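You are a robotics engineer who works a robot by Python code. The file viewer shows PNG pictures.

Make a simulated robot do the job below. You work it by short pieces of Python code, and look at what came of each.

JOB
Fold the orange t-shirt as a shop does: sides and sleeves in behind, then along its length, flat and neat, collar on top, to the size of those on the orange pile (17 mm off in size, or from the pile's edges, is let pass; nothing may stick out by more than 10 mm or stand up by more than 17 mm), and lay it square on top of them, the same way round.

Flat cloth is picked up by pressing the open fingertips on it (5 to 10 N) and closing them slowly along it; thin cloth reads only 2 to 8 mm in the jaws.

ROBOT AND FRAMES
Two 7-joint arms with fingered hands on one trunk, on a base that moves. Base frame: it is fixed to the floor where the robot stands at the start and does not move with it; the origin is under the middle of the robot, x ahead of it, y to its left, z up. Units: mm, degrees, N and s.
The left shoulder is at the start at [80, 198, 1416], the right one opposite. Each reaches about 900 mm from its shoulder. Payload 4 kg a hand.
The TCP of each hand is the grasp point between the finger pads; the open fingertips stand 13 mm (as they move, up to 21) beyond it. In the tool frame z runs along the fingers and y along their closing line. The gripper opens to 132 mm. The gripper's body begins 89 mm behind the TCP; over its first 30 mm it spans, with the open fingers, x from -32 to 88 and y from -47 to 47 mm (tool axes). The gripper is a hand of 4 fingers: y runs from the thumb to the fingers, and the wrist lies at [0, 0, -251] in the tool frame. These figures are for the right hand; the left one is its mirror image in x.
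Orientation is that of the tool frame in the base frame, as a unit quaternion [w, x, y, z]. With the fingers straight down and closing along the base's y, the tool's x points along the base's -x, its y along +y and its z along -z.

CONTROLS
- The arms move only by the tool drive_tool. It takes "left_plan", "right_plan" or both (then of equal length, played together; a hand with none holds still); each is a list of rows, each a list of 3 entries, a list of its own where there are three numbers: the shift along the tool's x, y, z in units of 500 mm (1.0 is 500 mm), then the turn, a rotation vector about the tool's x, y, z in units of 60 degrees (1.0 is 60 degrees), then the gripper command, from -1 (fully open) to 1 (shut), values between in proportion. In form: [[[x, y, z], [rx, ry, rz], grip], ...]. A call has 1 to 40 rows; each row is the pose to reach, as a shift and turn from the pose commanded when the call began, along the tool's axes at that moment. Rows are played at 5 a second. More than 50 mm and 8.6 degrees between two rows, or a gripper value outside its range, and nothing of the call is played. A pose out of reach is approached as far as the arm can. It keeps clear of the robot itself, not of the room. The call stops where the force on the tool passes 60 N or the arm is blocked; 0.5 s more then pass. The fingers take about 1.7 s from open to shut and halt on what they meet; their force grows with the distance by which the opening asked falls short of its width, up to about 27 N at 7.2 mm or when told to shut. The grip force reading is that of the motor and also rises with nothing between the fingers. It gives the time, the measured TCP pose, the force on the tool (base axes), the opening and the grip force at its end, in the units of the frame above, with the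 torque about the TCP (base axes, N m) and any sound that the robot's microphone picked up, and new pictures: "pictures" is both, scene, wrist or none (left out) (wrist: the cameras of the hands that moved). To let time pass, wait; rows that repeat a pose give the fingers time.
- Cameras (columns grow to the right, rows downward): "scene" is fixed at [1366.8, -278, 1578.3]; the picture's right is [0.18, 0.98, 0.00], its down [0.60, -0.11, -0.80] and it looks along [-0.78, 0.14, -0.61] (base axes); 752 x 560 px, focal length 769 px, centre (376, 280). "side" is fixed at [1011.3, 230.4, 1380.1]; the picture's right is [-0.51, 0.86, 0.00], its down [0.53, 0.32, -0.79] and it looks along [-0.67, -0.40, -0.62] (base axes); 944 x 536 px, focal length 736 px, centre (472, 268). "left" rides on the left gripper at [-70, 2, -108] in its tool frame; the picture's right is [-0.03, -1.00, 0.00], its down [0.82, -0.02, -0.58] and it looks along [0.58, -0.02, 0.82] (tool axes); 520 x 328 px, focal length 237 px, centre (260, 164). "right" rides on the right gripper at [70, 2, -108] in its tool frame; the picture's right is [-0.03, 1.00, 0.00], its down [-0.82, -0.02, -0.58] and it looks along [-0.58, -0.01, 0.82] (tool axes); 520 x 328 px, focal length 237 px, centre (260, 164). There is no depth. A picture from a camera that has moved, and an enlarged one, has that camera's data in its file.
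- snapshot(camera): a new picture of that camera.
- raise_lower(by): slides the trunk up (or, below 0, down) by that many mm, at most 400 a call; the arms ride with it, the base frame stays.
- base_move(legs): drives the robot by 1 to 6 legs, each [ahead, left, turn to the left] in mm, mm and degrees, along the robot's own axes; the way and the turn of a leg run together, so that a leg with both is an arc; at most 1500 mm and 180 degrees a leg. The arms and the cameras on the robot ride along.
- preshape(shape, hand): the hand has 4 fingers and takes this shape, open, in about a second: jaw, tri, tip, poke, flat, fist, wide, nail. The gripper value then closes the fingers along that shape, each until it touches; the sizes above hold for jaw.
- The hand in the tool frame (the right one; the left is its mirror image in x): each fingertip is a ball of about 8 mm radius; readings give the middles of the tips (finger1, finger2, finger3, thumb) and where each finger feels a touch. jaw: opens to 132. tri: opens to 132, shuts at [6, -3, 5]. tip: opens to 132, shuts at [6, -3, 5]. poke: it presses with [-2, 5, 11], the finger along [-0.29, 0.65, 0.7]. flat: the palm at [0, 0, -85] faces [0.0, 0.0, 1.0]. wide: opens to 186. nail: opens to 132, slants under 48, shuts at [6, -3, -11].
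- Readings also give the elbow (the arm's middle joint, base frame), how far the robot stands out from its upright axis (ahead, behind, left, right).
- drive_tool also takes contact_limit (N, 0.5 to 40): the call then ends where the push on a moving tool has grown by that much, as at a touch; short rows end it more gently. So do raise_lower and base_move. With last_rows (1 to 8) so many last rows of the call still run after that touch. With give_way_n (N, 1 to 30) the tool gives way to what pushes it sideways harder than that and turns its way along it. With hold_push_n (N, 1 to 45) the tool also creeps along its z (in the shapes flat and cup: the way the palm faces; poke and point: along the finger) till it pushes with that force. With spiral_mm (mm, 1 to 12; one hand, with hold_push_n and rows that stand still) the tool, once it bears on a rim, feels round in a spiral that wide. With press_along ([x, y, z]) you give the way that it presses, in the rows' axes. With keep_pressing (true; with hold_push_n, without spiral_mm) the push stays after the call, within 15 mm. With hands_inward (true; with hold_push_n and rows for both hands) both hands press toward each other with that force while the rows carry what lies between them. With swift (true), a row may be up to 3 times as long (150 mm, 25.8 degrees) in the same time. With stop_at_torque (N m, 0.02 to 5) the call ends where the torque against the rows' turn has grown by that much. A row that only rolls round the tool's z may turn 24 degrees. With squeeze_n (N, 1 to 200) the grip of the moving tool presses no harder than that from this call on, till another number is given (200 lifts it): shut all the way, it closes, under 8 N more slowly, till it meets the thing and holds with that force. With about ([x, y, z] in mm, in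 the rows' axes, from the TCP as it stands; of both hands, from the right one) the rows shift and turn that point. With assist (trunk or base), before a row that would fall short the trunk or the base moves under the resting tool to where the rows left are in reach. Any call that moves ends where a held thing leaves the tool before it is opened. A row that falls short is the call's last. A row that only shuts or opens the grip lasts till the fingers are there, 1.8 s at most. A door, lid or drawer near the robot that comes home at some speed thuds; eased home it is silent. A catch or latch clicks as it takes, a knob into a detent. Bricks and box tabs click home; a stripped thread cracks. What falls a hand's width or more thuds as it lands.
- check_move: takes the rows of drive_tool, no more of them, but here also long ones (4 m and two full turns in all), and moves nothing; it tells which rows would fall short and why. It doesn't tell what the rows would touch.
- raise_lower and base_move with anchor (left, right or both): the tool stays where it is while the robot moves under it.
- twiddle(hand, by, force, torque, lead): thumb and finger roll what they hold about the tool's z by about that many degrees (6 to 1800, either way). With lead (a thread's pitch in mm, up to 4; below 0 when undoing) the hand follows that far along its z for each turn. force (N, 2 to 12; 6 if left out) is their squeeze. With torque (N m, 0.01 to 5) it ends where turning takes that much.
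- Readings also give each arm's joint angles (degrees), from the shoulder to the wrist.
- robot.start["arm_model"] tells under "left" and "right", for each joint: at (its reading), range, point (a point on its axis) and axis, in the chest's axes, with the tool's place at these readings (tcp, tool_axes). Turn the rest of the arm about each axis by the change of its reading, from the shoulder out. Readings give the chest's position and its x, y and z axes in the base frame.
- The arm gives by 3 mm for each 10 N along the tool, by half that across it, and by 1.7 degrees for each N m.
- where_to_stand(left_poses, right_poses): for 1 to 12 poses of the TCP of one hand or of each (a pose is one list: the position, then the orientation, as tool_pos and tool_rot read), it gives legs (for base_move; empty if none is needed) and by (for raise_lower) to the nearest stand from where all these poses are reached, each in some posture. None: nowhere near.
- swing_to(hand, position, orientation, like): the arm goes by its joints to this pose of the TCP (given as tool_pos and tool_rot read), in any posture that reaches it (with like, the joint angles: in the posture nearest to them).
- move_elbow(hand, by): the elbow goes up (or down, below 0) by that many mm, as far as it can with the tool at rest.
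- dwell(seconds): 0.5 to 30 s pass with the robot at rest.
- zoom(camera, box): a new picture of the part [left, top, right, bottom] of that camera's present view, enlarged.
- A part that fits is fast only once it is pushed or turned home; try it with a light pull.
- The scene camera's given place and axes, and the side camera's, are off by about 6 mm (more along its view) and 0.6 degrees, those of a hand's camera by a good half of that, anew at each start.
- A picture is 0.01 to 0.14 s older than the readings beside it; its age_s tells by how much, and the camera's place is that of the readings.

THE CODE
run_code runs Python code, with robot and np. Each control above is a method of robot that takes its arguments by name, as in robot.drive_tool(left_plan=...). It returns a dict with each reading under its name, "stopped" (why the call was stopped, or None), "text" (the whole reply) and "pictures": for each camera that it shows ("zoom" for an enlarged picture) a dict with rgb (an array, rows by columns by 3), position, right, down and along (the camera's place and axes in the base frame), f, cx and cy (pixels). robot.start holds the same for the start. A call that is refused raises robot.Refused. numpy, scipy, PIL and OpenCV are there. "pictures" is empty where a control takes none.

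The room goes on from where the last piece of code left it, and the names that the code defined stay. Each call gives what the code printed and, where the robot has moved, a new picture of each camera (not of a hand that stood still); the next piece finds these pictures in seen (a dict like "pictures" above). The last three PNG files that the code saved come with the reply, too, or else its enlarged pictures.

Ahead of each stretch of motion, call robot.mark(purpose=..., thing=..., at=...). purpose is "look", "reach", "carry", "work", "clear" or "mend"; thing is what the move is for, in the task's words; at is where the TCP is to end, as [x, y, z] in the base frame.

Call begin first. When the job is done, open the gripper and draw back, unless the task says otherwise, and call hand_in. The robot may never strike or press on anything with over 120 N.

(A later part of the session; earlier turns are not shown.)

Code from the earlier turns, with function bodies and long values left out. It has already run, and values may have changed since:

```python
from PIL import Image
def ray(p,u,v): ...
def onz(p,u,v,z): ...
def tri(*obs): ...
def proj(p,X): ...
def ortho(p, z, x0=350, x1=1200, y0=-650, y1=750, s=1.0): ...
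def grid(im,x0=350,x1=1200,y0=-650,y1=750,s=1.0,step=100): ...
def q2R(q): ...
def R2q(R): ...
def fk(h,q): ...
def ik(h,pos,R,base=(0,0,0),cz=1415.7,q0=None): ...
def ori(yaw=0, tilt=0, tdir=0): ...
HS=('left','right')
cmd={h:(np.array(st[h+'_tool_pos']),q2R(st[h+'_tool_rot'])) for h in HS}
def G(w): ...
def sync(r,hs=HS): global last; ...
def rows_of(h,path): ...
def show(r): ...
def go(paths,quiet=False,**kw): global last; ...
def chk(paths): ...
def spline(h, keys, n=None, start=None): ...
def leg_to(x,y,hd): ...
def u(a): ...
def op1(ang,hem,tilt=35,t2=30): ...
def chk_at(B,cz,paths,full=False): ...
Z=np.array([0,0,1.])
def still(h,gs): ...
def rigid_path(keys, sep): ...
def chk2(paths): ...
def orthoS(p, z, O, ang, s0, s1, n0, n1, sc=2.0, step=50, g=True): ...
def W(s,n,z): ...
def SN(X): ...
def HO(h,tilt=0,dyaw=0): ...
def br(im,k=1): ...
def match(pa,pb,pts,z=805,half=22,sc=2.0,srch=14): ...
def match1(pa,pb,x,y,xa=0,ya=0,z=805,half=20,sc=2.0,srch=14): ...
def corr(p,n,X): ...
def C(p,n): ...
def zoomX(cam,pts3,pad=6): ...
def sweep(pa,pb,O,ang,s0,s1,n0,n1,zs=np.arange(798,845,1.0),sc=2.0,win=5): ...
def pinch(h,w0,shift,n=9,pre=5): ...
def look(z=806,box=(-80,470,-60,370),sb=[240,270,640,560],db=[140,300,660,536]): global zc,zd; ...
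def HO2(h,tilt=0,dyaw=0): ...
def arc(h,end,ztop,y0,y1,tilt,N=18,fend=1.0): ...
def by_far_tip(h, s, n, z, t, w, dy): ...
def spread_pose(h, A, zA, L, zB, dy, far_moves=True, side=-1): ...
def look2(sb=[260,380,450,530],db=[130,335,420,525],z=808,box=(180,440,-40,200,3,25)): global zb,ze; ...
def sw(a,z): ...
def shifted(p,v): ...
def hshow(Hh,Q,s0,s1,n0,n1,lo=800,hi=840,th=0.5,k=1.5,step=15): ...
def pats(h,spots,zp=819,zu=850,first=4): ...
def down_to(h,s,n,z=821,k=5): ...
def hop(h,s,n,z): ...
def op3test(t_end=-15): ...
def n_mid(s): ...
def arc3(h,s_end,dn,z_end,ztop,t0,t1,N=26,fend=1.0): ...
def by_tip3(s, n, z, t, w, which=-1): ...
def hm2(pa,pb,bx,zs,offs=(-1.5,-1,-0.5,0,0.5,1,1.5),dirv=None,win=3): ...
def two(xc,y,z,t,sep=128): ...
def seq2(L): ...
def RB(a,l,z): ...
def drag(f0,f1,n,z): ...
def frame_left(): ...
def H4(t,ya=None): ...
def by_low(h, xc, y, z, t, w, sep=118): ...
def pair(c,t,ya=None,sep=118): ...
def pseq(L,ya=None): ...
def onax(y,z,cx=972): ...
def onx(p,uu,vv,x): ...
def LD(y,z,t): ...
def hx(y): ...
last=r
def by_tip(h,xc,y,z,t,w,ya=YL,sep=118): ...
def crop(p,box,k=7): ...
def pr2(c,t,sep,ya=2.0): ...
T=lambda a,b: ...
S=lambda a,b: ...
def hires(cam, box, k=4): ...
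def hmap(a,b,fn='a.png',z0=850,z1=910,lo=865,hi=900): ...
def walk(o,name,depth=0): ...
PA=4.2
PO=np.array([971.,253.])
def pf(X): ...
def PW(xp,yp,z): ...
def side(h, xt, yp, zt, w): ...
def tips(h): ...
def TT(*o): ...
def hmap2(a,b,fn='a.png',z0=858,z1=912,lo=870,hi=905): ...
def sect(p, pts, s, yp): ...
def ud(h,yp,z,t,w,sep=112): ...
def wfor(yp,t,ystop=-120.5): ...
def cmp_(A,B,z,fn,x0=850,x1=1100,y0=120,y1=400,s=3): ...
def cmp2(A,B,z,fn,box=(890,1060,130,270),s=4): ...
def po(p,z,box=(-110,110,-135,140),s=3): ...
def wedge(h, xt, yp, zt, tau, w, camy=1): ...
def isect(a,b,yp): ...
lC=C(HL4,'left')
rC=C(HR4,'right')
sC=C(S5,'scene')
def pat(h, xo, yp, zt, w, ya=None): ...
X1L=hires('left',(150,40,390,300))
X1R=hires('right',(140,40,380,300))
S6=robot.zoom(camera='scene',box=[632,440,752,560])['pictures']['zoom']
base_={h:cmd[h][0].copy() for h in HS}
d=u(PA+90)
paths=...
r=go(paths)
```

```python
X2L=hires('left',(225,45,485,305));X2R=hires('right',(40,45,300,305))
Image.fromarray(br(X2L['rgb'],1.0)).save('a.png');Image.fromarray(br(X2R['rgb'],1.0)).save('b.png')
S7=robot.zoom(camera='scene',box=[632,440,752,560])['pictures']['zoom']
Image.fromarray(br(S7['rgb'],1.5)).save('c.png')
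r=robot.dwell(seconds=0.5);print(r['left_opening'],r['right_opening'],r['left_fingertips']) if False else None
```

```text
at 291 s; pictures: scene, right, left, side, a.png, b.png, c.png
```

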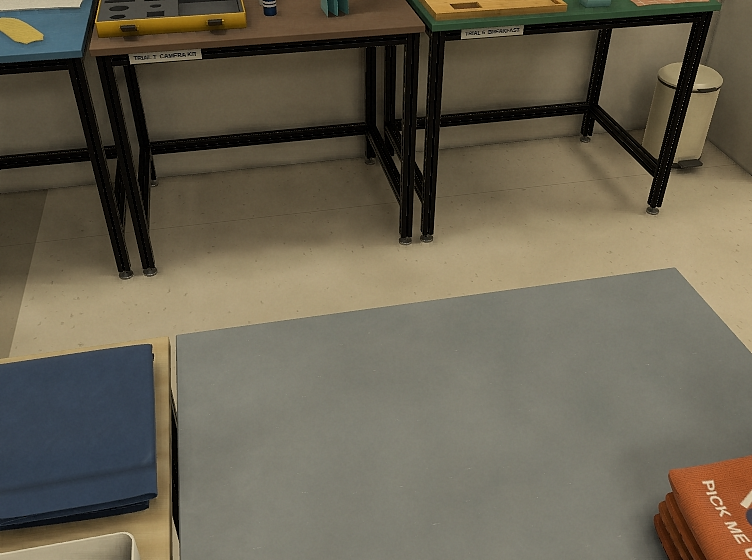

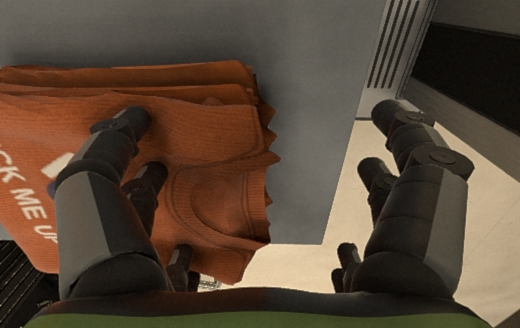

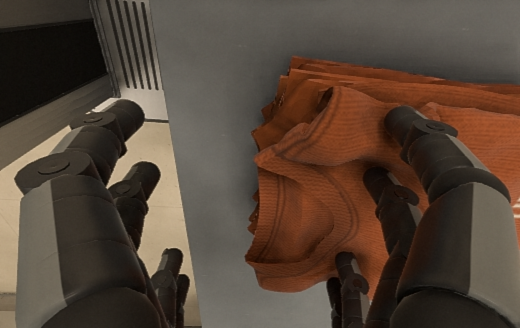

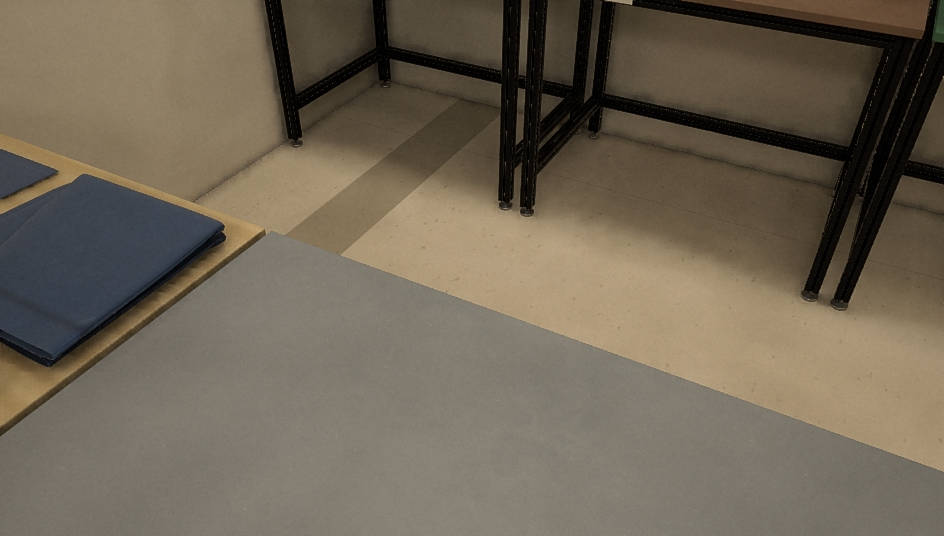

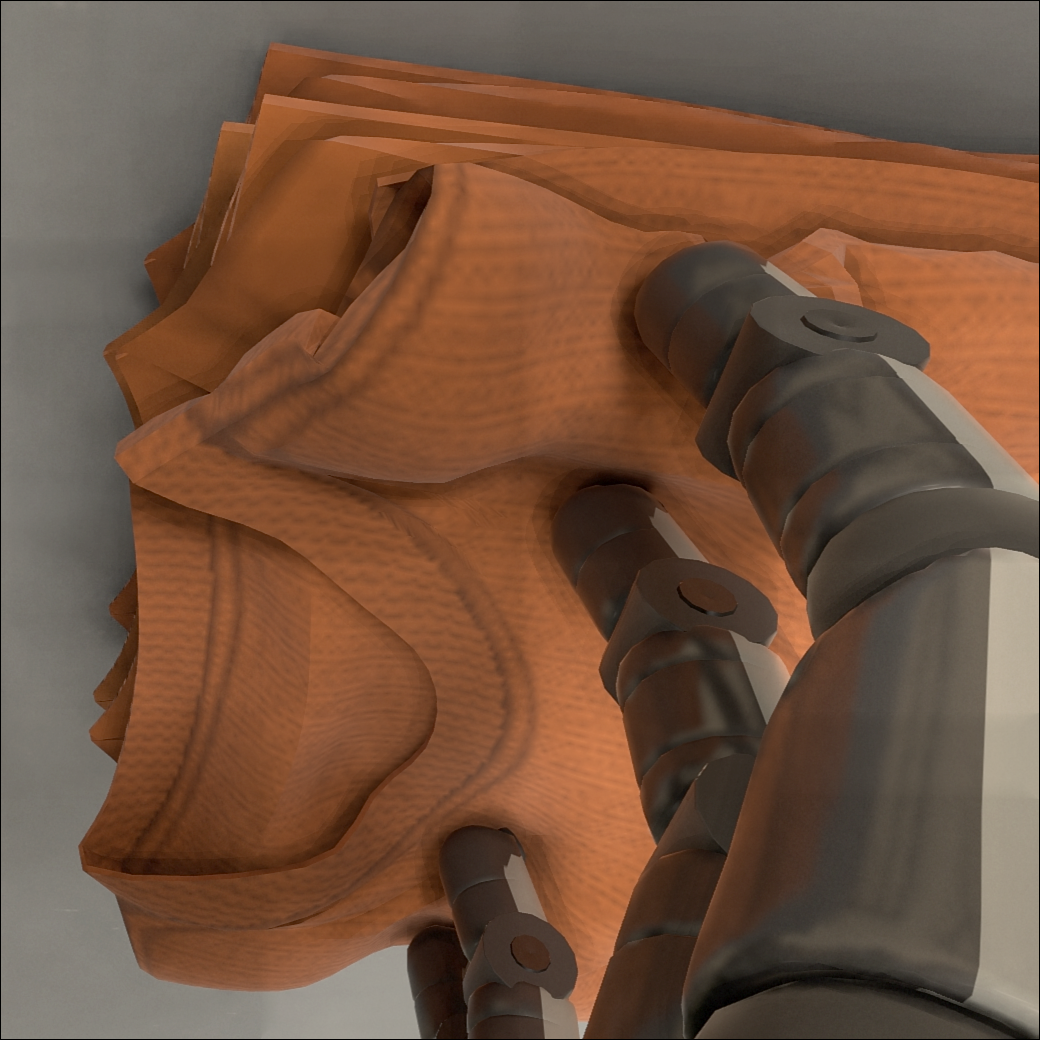

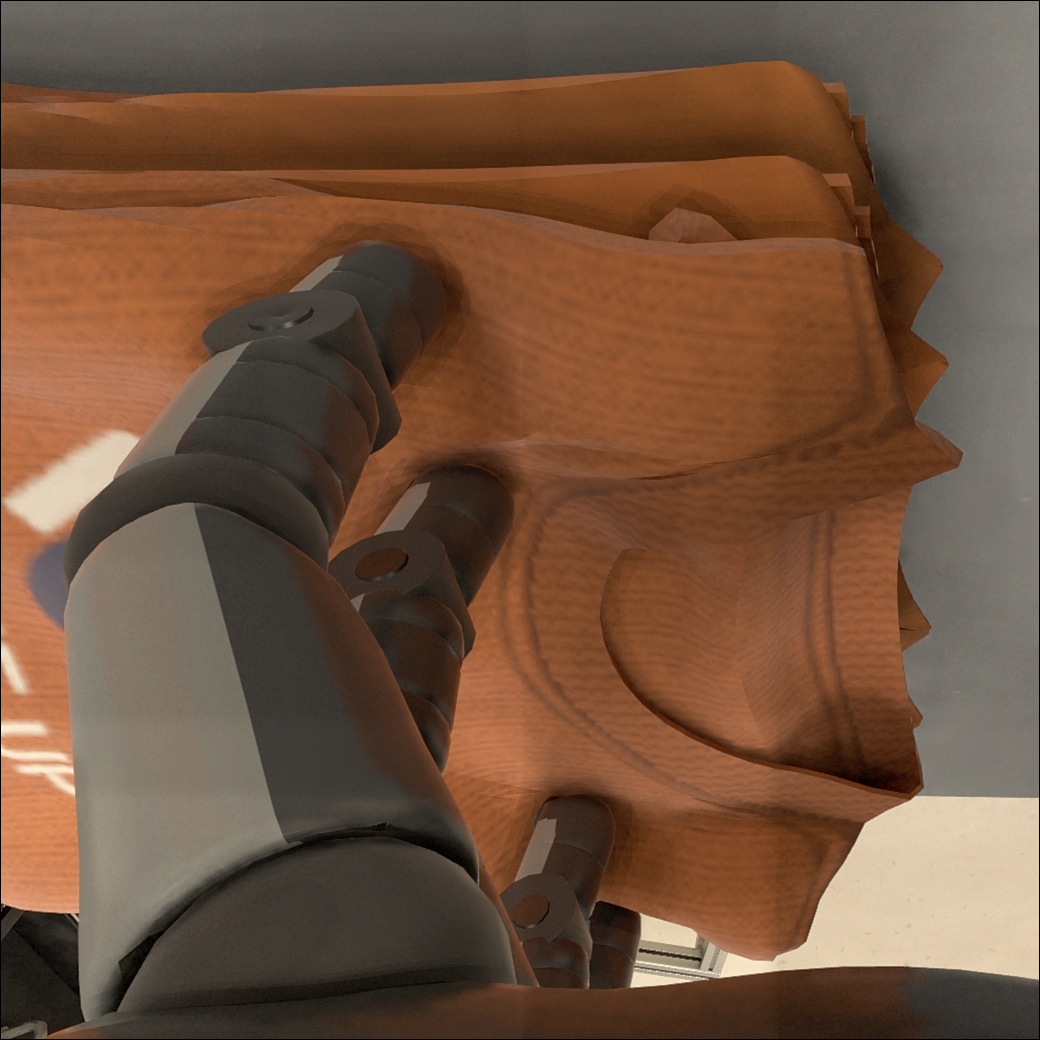

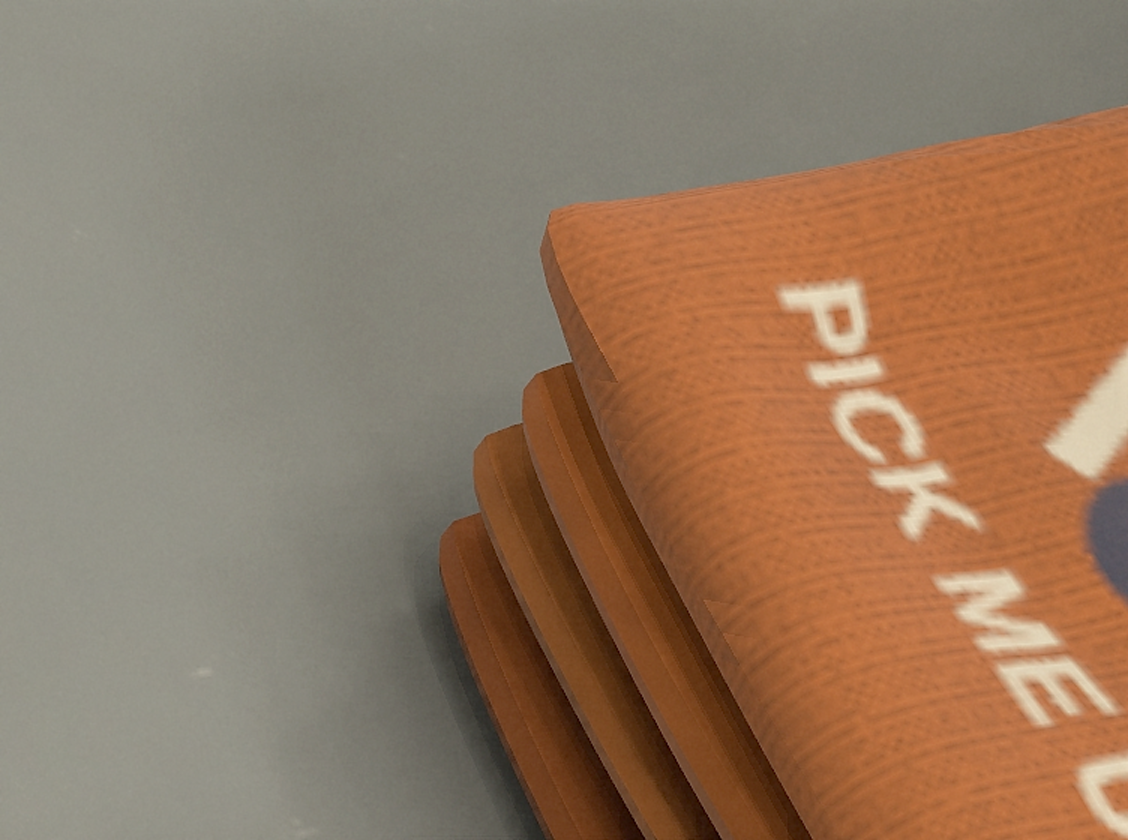

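```python
sync(r)
V=pair(PW(0,4,975),3,PA,215)
paths={h:spline(h,[(3,cmd[h][0]+Z*28,cmd[h][1],G(120)),(11,*V[h],G(128))]) for h in HS}
robot.mark(purpose='look',thing='folded orange t-shirt',at=[float(v) for v in V['left'][0]])
if chk2(paths):
    r=go(paths)
    HL5=hires('left',(125,76,395,262));HR5=hires('right',(125,76,395,262))
    Image.fromarray(br(HL5['rgb'],1.25)).save('b.png');Image.fromarray(br(HR5['rgb'],1.25)).save('c.png')
    S8=robot.zoom(camera='scene',box=[632,440,752,560])['pictures']['zoom']
    Image.fromarray(br(S8['rgb'],1.5)).save('a.png')
```

```text
ok
t 294.6 stopped None base [936.5, 722.3, -88.7] chest z 1318.3
  left [1078.4, 263.9, 973.8] [0.0, -0.038, 0.999, -0.023] F [0.6, 1.2, 0.0] open 126.9 gf 0.0 q [-10.7, -28.3, 89.8, 54.9, 117.2, 150.4, -48.9] el [1124.0, 564.0, 1122.0]
  right [863.7, 248.7, 974.8] [0.0, -0.038, 0.999, -0.025] F [-2.7, -0.3, -1.0] open 127.6 gf 0.0 q [-16.3, -22.3, 86.9, 51.8, 117.5, 149.8, -48.6] el [774.0, 539.0, 1123.0]
at 295 s; pictures: scene, right, left, side, b.png, c.png, a.png
```

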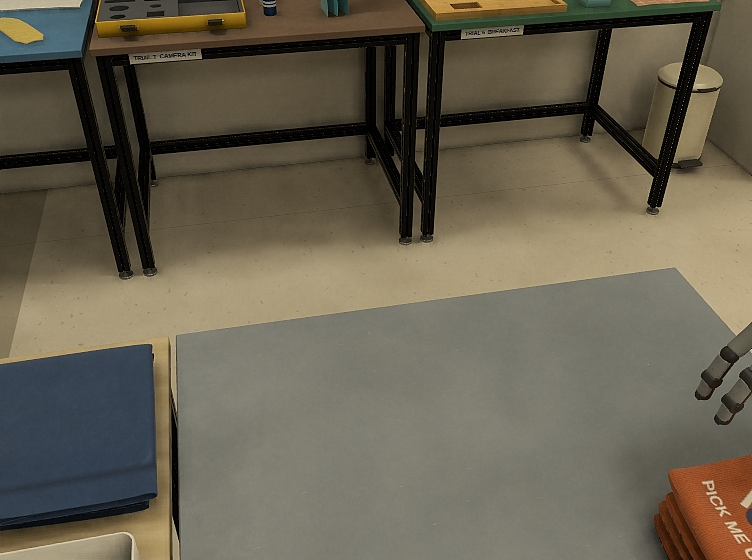

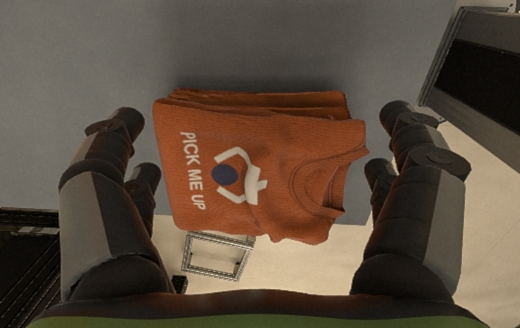

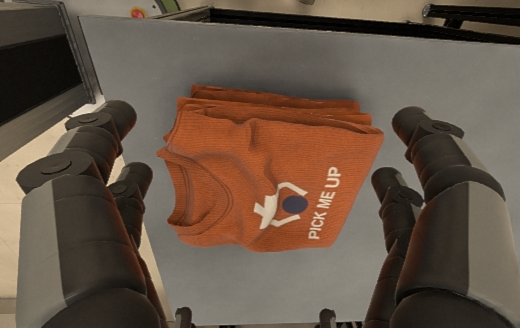

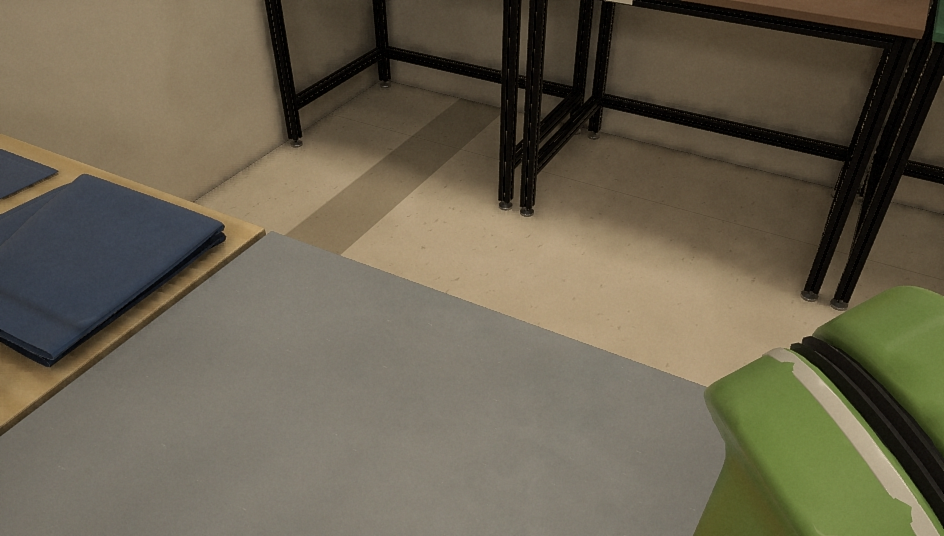

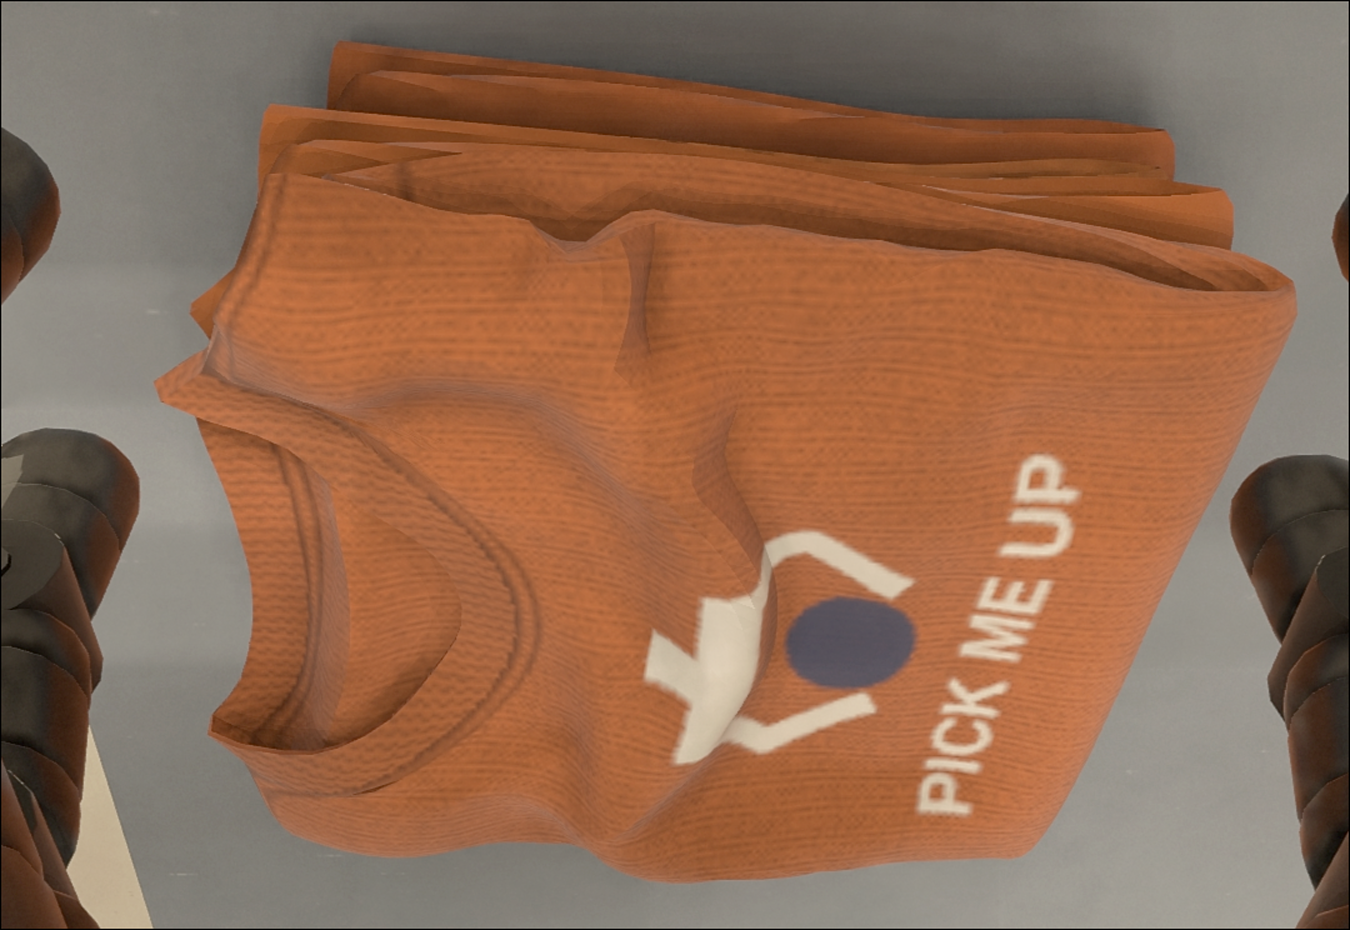

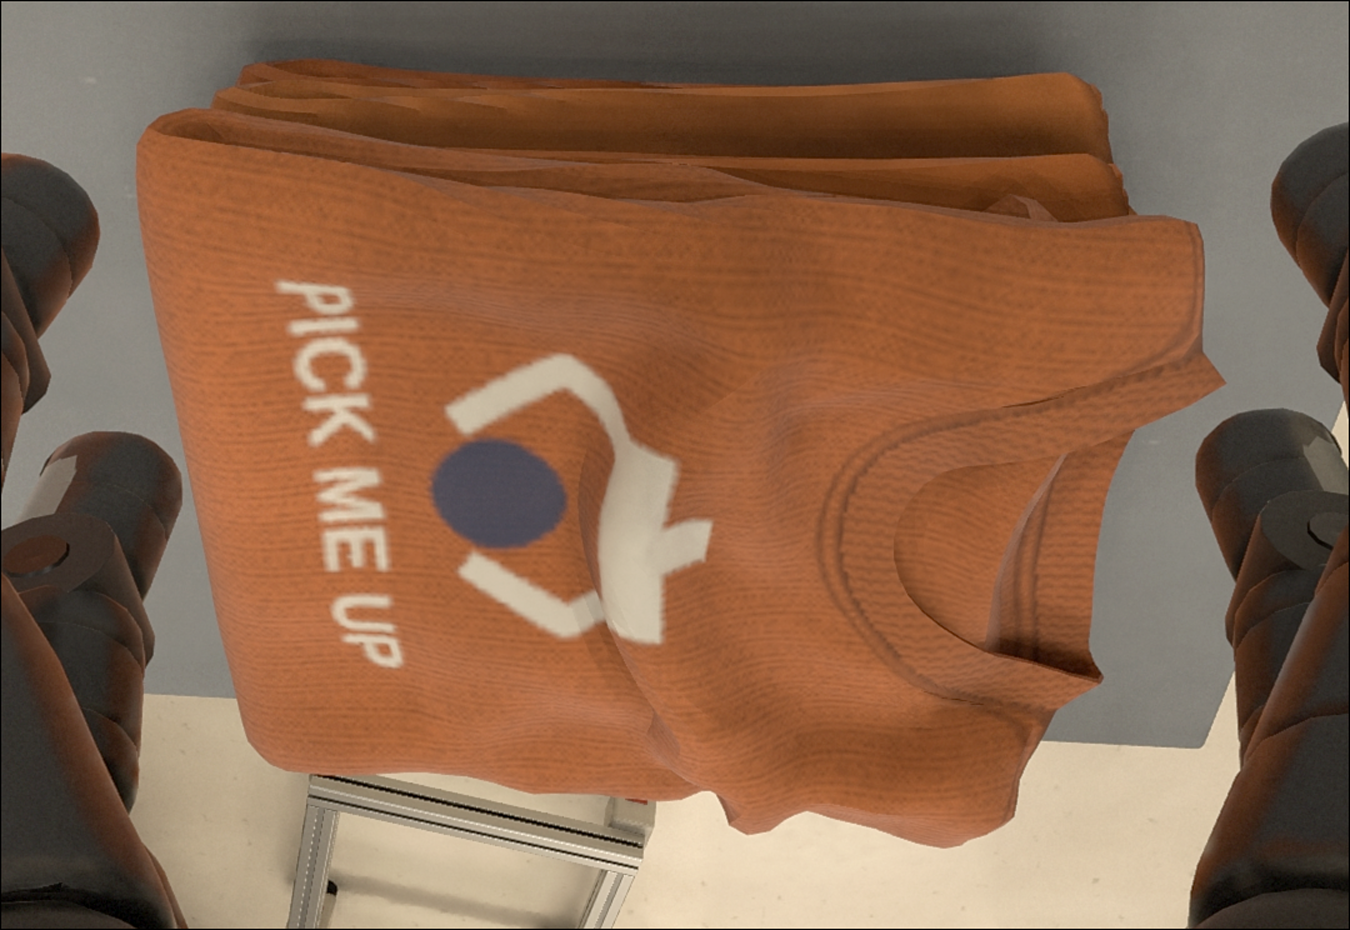

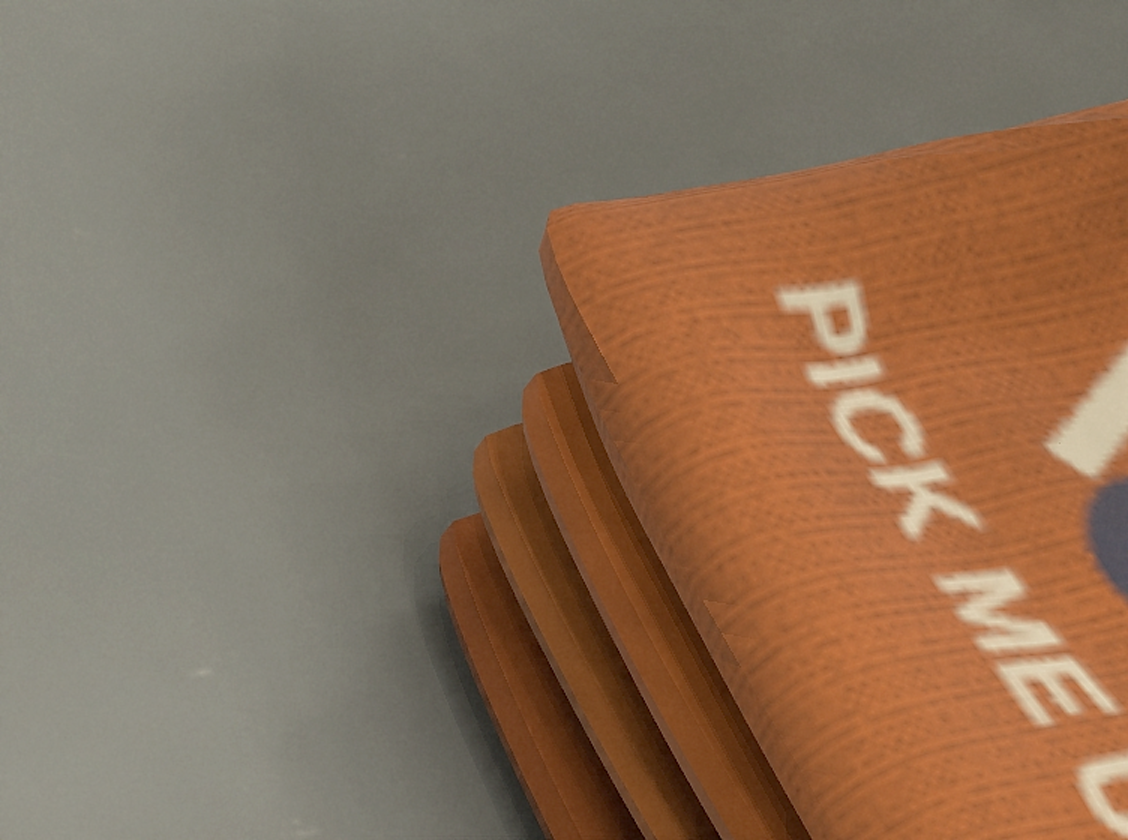

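```python
lD=C(HL5,'left');rD=C(HR5,'right');sD=C(S8,'scene');k=1.25
# pile points: same features before (views C) and now, at their known heights
feats=[((lC,300,52),(lD,337,42),803.5),((lC,226,115),(lD,266,105),843),((lC,1130,118),(lD,1166,131),815),((rC,251,101),(rD,217,93),836.8),((rC,1103,61),(rD,1066,73),832),((rC,1120,143),(rD,1085,154),851),((rC,277,77),(rD,244,68),815.3)]
A=np.array([onz(a[0],a[1]/k,a[2]/k,z)[:2] for a,b,z in feats]+[onz(sC,535/1.5,441/1.5,836.8)[:2]]);B=np.array([onz(b[0],b[1]/k,b[2]/k,z)[:2] for a,b,z in feats]+[onz(sD,487/1.5,436/1.5,836.8)[:2]])
def rigid(A,B):
    a,b=A-A.mean(0),B-B.mean(0);th=np.arctan2((a[:,0]*b[:,1]-a[:,1]*b[:,0]).sum(),(a*b).sum());R=np.array([[np.cos(th),-np.sin(th)],[np.sin(th),np.cos(th)]])
    return np.degrees(th),R,B.mean(0)-R@A.mean(0)
th,R2,t2=rigid(A,B);print(th,np.round((A@R2.T+t2)-B,1).tolist())
PO_old,PA_old=PO.copy(),PA
PO=R2@PO+t2;PA=PA+th;print('pile now',PO,PA)
F=dict(tip_near=((209,733),(1226,383)),tip_far=((160,400),(1101,680)),neck_far=((203,370),(1055,710)),
 logo_top1=((653,631),(706,559)),logo_top2=((644,679),(711,520)),logo_b1=((702,598),(660,642)),logo_b2=((675,763),(678,462)),
 logo_e1=((812,531),(567,638)),logo_e2=((762,754),(560,354)),logo_f1=((914,581),(458,572)),logo_f2=((876,710),(444,409)),
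 P=((970,812),(276,283)),UP=((1020,458),(402,665)),neck_seam=((541,625),(817,535)),nose_far=((1290,287),(275,765)),farpeak=((650,212),(752,834)))
for n,(a,b) in F.items(): print(n,*TT((lD,*a,k),(rD,*b,k)))
print('nose near',TT((rD,150,127,k),(sD,552,211,1.5)))
print('nose outline L',[pf(onz(lD,a/k,b/k,880)) for a,b in ((1296,300),(1262,390),(1200,530),(1140,660),(1075,790),(1035,850))])
print('nose outline R',[pf(onz(rD,a/k,b/k,880)) for a,b in ((137,160),(152,320),(190,480),(225,640),(248,740))])
print('far edge',[pf(onz(lD,a/k,b/k,882)) for a,b in ((272,174),(400,197),(580,242),(650,212),(800,231),(1000,250),(1200,290))])
print('near edge',[pf(onz(rD,a/k,b/k,882)) for a,b in ((1198,224),(1000,215),(800,197),(600,205),(400,175),(200,143))])
print('hem far',[pf(onz(lD,a/k,b/k,868)) for a,b in ((330,178),(500,153),(650,155),(850,180),(1050,222),(1240,254))])
print('hem near',[pf(onz(rD,a/k,b/k,868)) for a,b in ((1012,196),(780,187),(680,166),(500,158),(350,133),(200,109))])
```

```text
-1.5179362636448768 [[-0.1, -0.0], [0.0, -0.4], [0.1, 0.5], [-0.3, -0.2], [-0.0, 0.5], [0.2, -0.3], [-0.0, -0.1], [0.2, -0.2]]
pile now [971.62106126 243.31515964] 2.6820637363551234
tip_near [-51.7, 115.8, 881.4] [0.1, 0.1]
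tip_far [40.6, 111.7, 875.5] [0.1, 0.1]
neck_far [49.4, 101.4, 878.0] [0.3, 0.3]
logo_top1 [-7.5, 11.6, 890.8] [0.7, 0.7]
logo_top2 [-20.3, 12.9, 892.9] [0.4, 0.4]
logo_b1 [10.2, 2.3, 899.2] [0.4, 0.4]
logo_b2 [-40.4, 5.6, 899.8] [0.9, 0.9]
logo_e1 [20.3, -20.5, 889.3] [0.6, 0.6]
logo_e2 [-55.3, -18.4, 884.8] [0.1, 0.1]
logo_f1 [3.8, -45.6, 886.1] [0.8, 0.8]
logo_f2 [-40.0, -44.5, 883.9] [0.6, 0.6]
P [-71.8, -72.7, 889.4] [0.8, 0.8]
UP [36.8, -62.9, 884.7] [0.3, 0.3]
neck_seam [-11.1, 36.1, 885.5] [0.5, 0.5]
nose_far [78.2, -104.1, 885.0] [1.6, 1.6]
farpeak [90.7, 21.3, 889.6] [5.4, 5.4]
nose near ([-99.3, -93.1, 881.0], [0.1, 0.1])
nose outline L [[72.5, -111.6], [51.6, -112.1], [14.3, -110.9], [-26.6, -108.9], [-75.5, -105.2], [-101.3, -100.4]]
nose outline R [[-92.4, -97.9], [-57.4, -103.9], [-15.6, -105.7], [35.4, -108.8], [73.3, -110.7]]
far edge [[92.3, 81.1], [88.8, 59.5], [81.2, 27.9], [87.5, 15.4], [84.7, -12.0], [82.2, -49.8], [75.1, -90.5]]
near edge [[-86.3, 101.4], [-87.0, 65.0], [-89.4, 27.9], [-86.7, -9.5], [-91.6, -46.9], [-96.9, -83.9]]
hem far [[85.9, 74.5], [92.0, 43.0], [92.6, 15.2], [89.1, -23.0], [81.8, -63.8], [76.2, -104.4]]
hem near [[-84.7, 70.1], [-85.3, 24.6], [-89.1, 4.8], [-89.8, -30.7], [-94.1, -60.0], [-98.2, -89.0]]
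at 295 s; pictures: none, as the robot has not moved
```

```python
sync(last)
h='right'
K=[(6,side(h,116,-66,915,40)),(9,side(h,114,-72,878,18)),(11,side(h,110,-72,873,18)),(18,side(h,94.5,-74,873,18))]
paths={h:spline(h,[(n,*p) for n,p in K])}
robot.mark(purpose='mend',thing='fold end of the orange t-shirt',at=[float(v) for v in paths[h][-1][0]])
if chk2(paths):
    r=go(paths);print(tips(h))
    HL6=hires('left',(125,76,395,262));lE=C(HL6,'left')
    Image.fromarray(br(HL6['rgb'],1.25)).save('b.png')
```

```text
ok
t 298.7 stopped None base [936.5, 722.3, -88.7] chest z 1318.3
  left [1078.0, 263.3, 973.5] [0.0, -0.038, 0.999, -0.023] F [-1.1, 1.0, 1.2] open 126.9 gf 0.1 q [-10.8, -28.2, 89.7, 55.0, 117.3, 150.3, -48.8] el [1124.0, 563.0, 1122.0]
  right [862.6, 164.1, 877.9] [0.002, -0.023, 1.0, 0.001] F [-2.5, 0.0, -0.5] open 19.3 gf 0.1 q [-12.7, 6.1, 53.3, 43.7, 133.6, 129.2, -35.0] el [787.0, 463.0, 1097.0]
[[-130.6, -57.3, 872.9], [-94.3, -56.4, 873.4], [-94.4, -91.1, 873.1], [-130.9, -91.0, 872.7]]
at 299 s; pictures: scene, right, side, b.png
```

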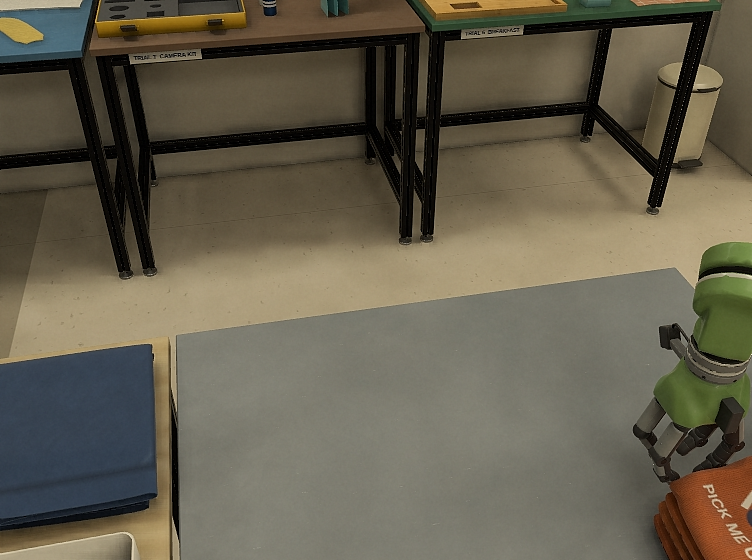

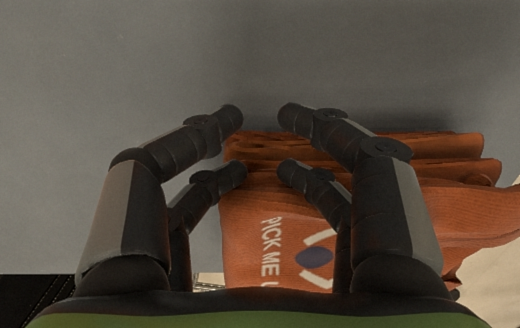

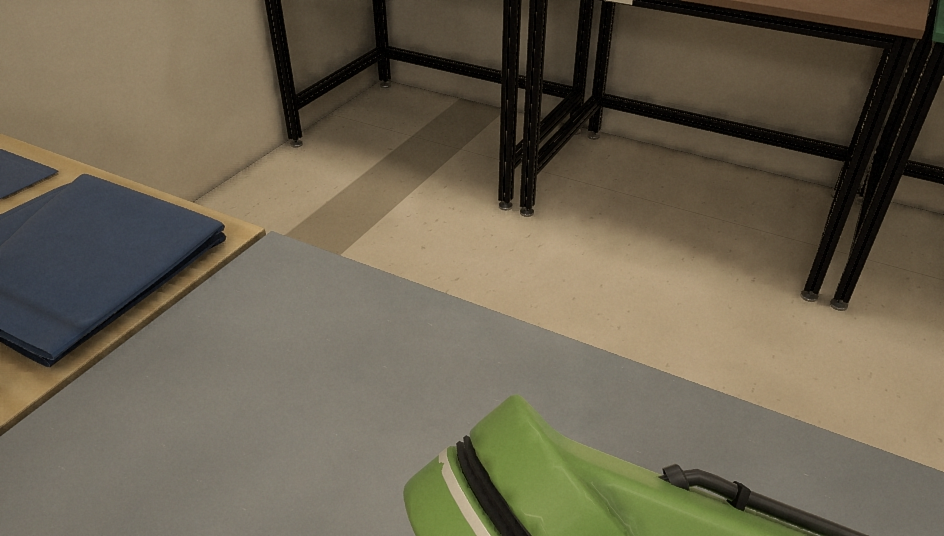

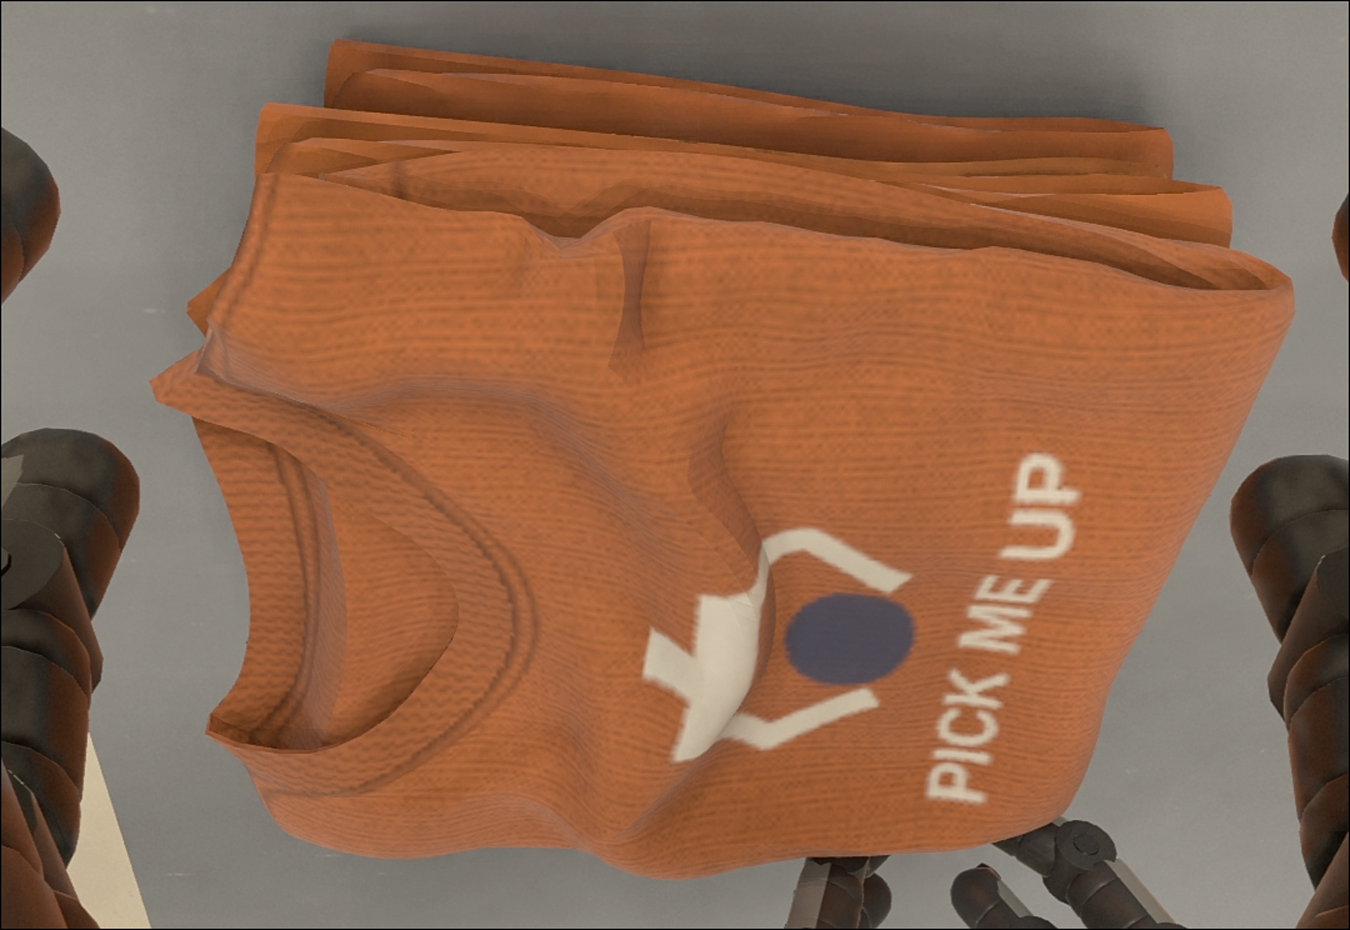

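```python
sync(last)
dzt=last['chest position'][2]-1280
r=chk_at(last['robot x, y, heading'],1280,{h:[ud(h,-36,897,-26,84)] for h in HS})
paths={'right':spline('right',[(2,*side('right',106,-74,878,22)),(5,*side('right',104,-70,915,45)),(13,*ud('right',-36,897+dzt,-26,84))]),
       'left':spline('left',[(5,cmd['left'][0]+[-12,-20,-10],H4(-6,PA),G(115)),(13,*ud('left',-36,897+dzt,-26,84))])}
robot.mark(purpose='mend',thing='orange pile',at=[float(v) for v in ud('left',-36,897,-26,84)[0]])
if chk2(paths):
    r=go(paths,quiet=True);print(r['stopped'])
    r=robot.raise_lower(by=-dzt);sync(r);show(r)
    for h in HS: print(h,tips(h))
```

```text
[936.5, 722.3, -88.7] 1280 ok
ok
None
t 303.6 stopped None base [936.5, 722.3, -88.7] chest z 1280.5
  left [1031.9, 162.8, 880.6] [-0.004, -0.023, 0.974, 0.223] F [-1.6, 0.1, 0.3] open 82.8 gf 0.0 q [-11.2, 47.8, 27.1, 12.5, 125.9, 147.4, -46.1] el [1087.0, 356.0, 1159.0]
  right [919.6, 157.3, 879.6] [-0.005, -0.024, 0.974, 0.223] F [-3.1, -0.6, -0.6] open 81.5 gf 0.0 q [-15.8, 58.2, 13.8, 12.3, 132.3, 140.4, -39.0] el [836.0, 338.0, 1174.0]
left [[74.4, -35.3, 897.3], [38.1, -35.6, 897.3], [37.9, -126.1, 854.1], [75.3, -126.6, 854.7]]
right [[-73.9, -37.2, 896.6], [-38.6, -36.6, 896.6], [-37.7, -126.6, 853.6], [-74.4, -126.0, 854.0]]
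at 304 s; pictures: scene, right, left, side
```

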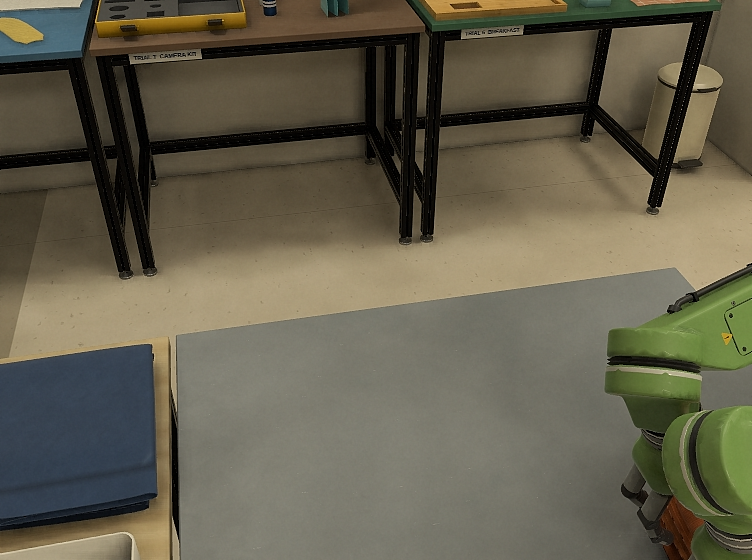

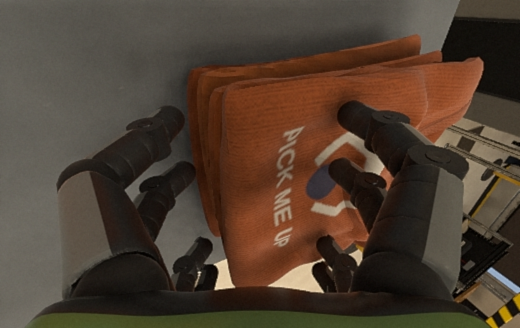

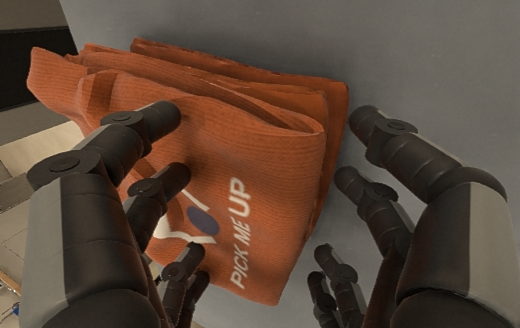

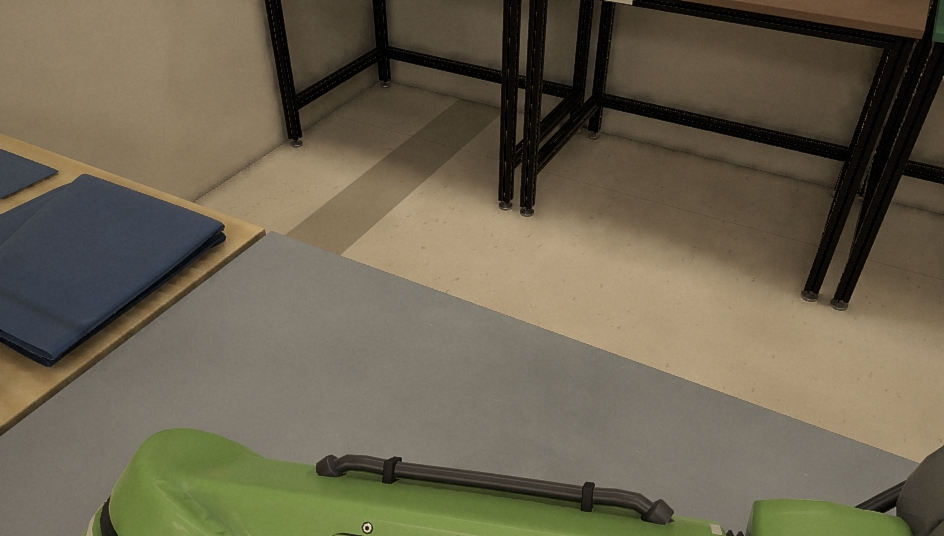

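```python
Y0={c:seen[c] for c in HS}
d=u(PA+90)
paths={h:[(cmd[h][0]+d*dy-Z*dz,cmd[h][1],G(84)) for dy,dz in ((2,1.5),(5,2.5),(8,2.5),(12,2.5),(16,2.5),(20,2.5),(24,2.5),(27,2.5),(29.5,2.5),(30,2.5))] for h in HS}
robot.mark(purpose='mend',thing='orange pile',at=[float(v) for v in paths['left'][-1][0]])
r=go(paths)
for h in HS: print(h,tips(h))
Y1z=dict(left=robot.zoom(camera='left',box=[0,20,380,260])['pictures']['zoom'],right=robot.zoom(camera='right',box=[140,20,520,260])['pictures']['zoom'])
Image.fromarray(br(Y1z['left']['rgb'],2.5)).save('a.png');Image.fromarray(br(Y1z['right']['rgb'],2.5)).save('b.png')
```

```text
t 306.1 stopped None base [936.5, 722.3, -88.7] chest z 1280.9
  left [1030.8, 192.5, 877.8] [-0.004, -0.023, 0.974, 0.223] F [0.7, -0.9, 0.1] open 83.0 gf 0.0 q [-11.9, 33.8, 45.3, 10.3, 122.3, 152.2, -49.3] el [1089.9, 387.0, 1145.0]
  right [918.3, 186.9, 877.5] [-0.005, -0.024, 0.975, 0.221] F [-2.7, -1.0, 3.1] open 83.7 gf 0.1 q [-16.5, 39.8, 36.0, 13.5, 124.7, 150.7, -45.7] el [829.0, 372.0, 1146.0]
left [[74.7, -5.6, 894.5], [38.4, -5.8, 894.5], [38.7, -96.6, 851.8], [75.6, -96.9, 851.9]]
right [[-73.8, -7.5, 894.3], [-38.5, -6.9, 894.3], [-37.6, -97.1, 851.7], [-74.3, -96.5, 852.1]]
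at 306 s; pictures: scene, right, left, side, a.png, b.png
```

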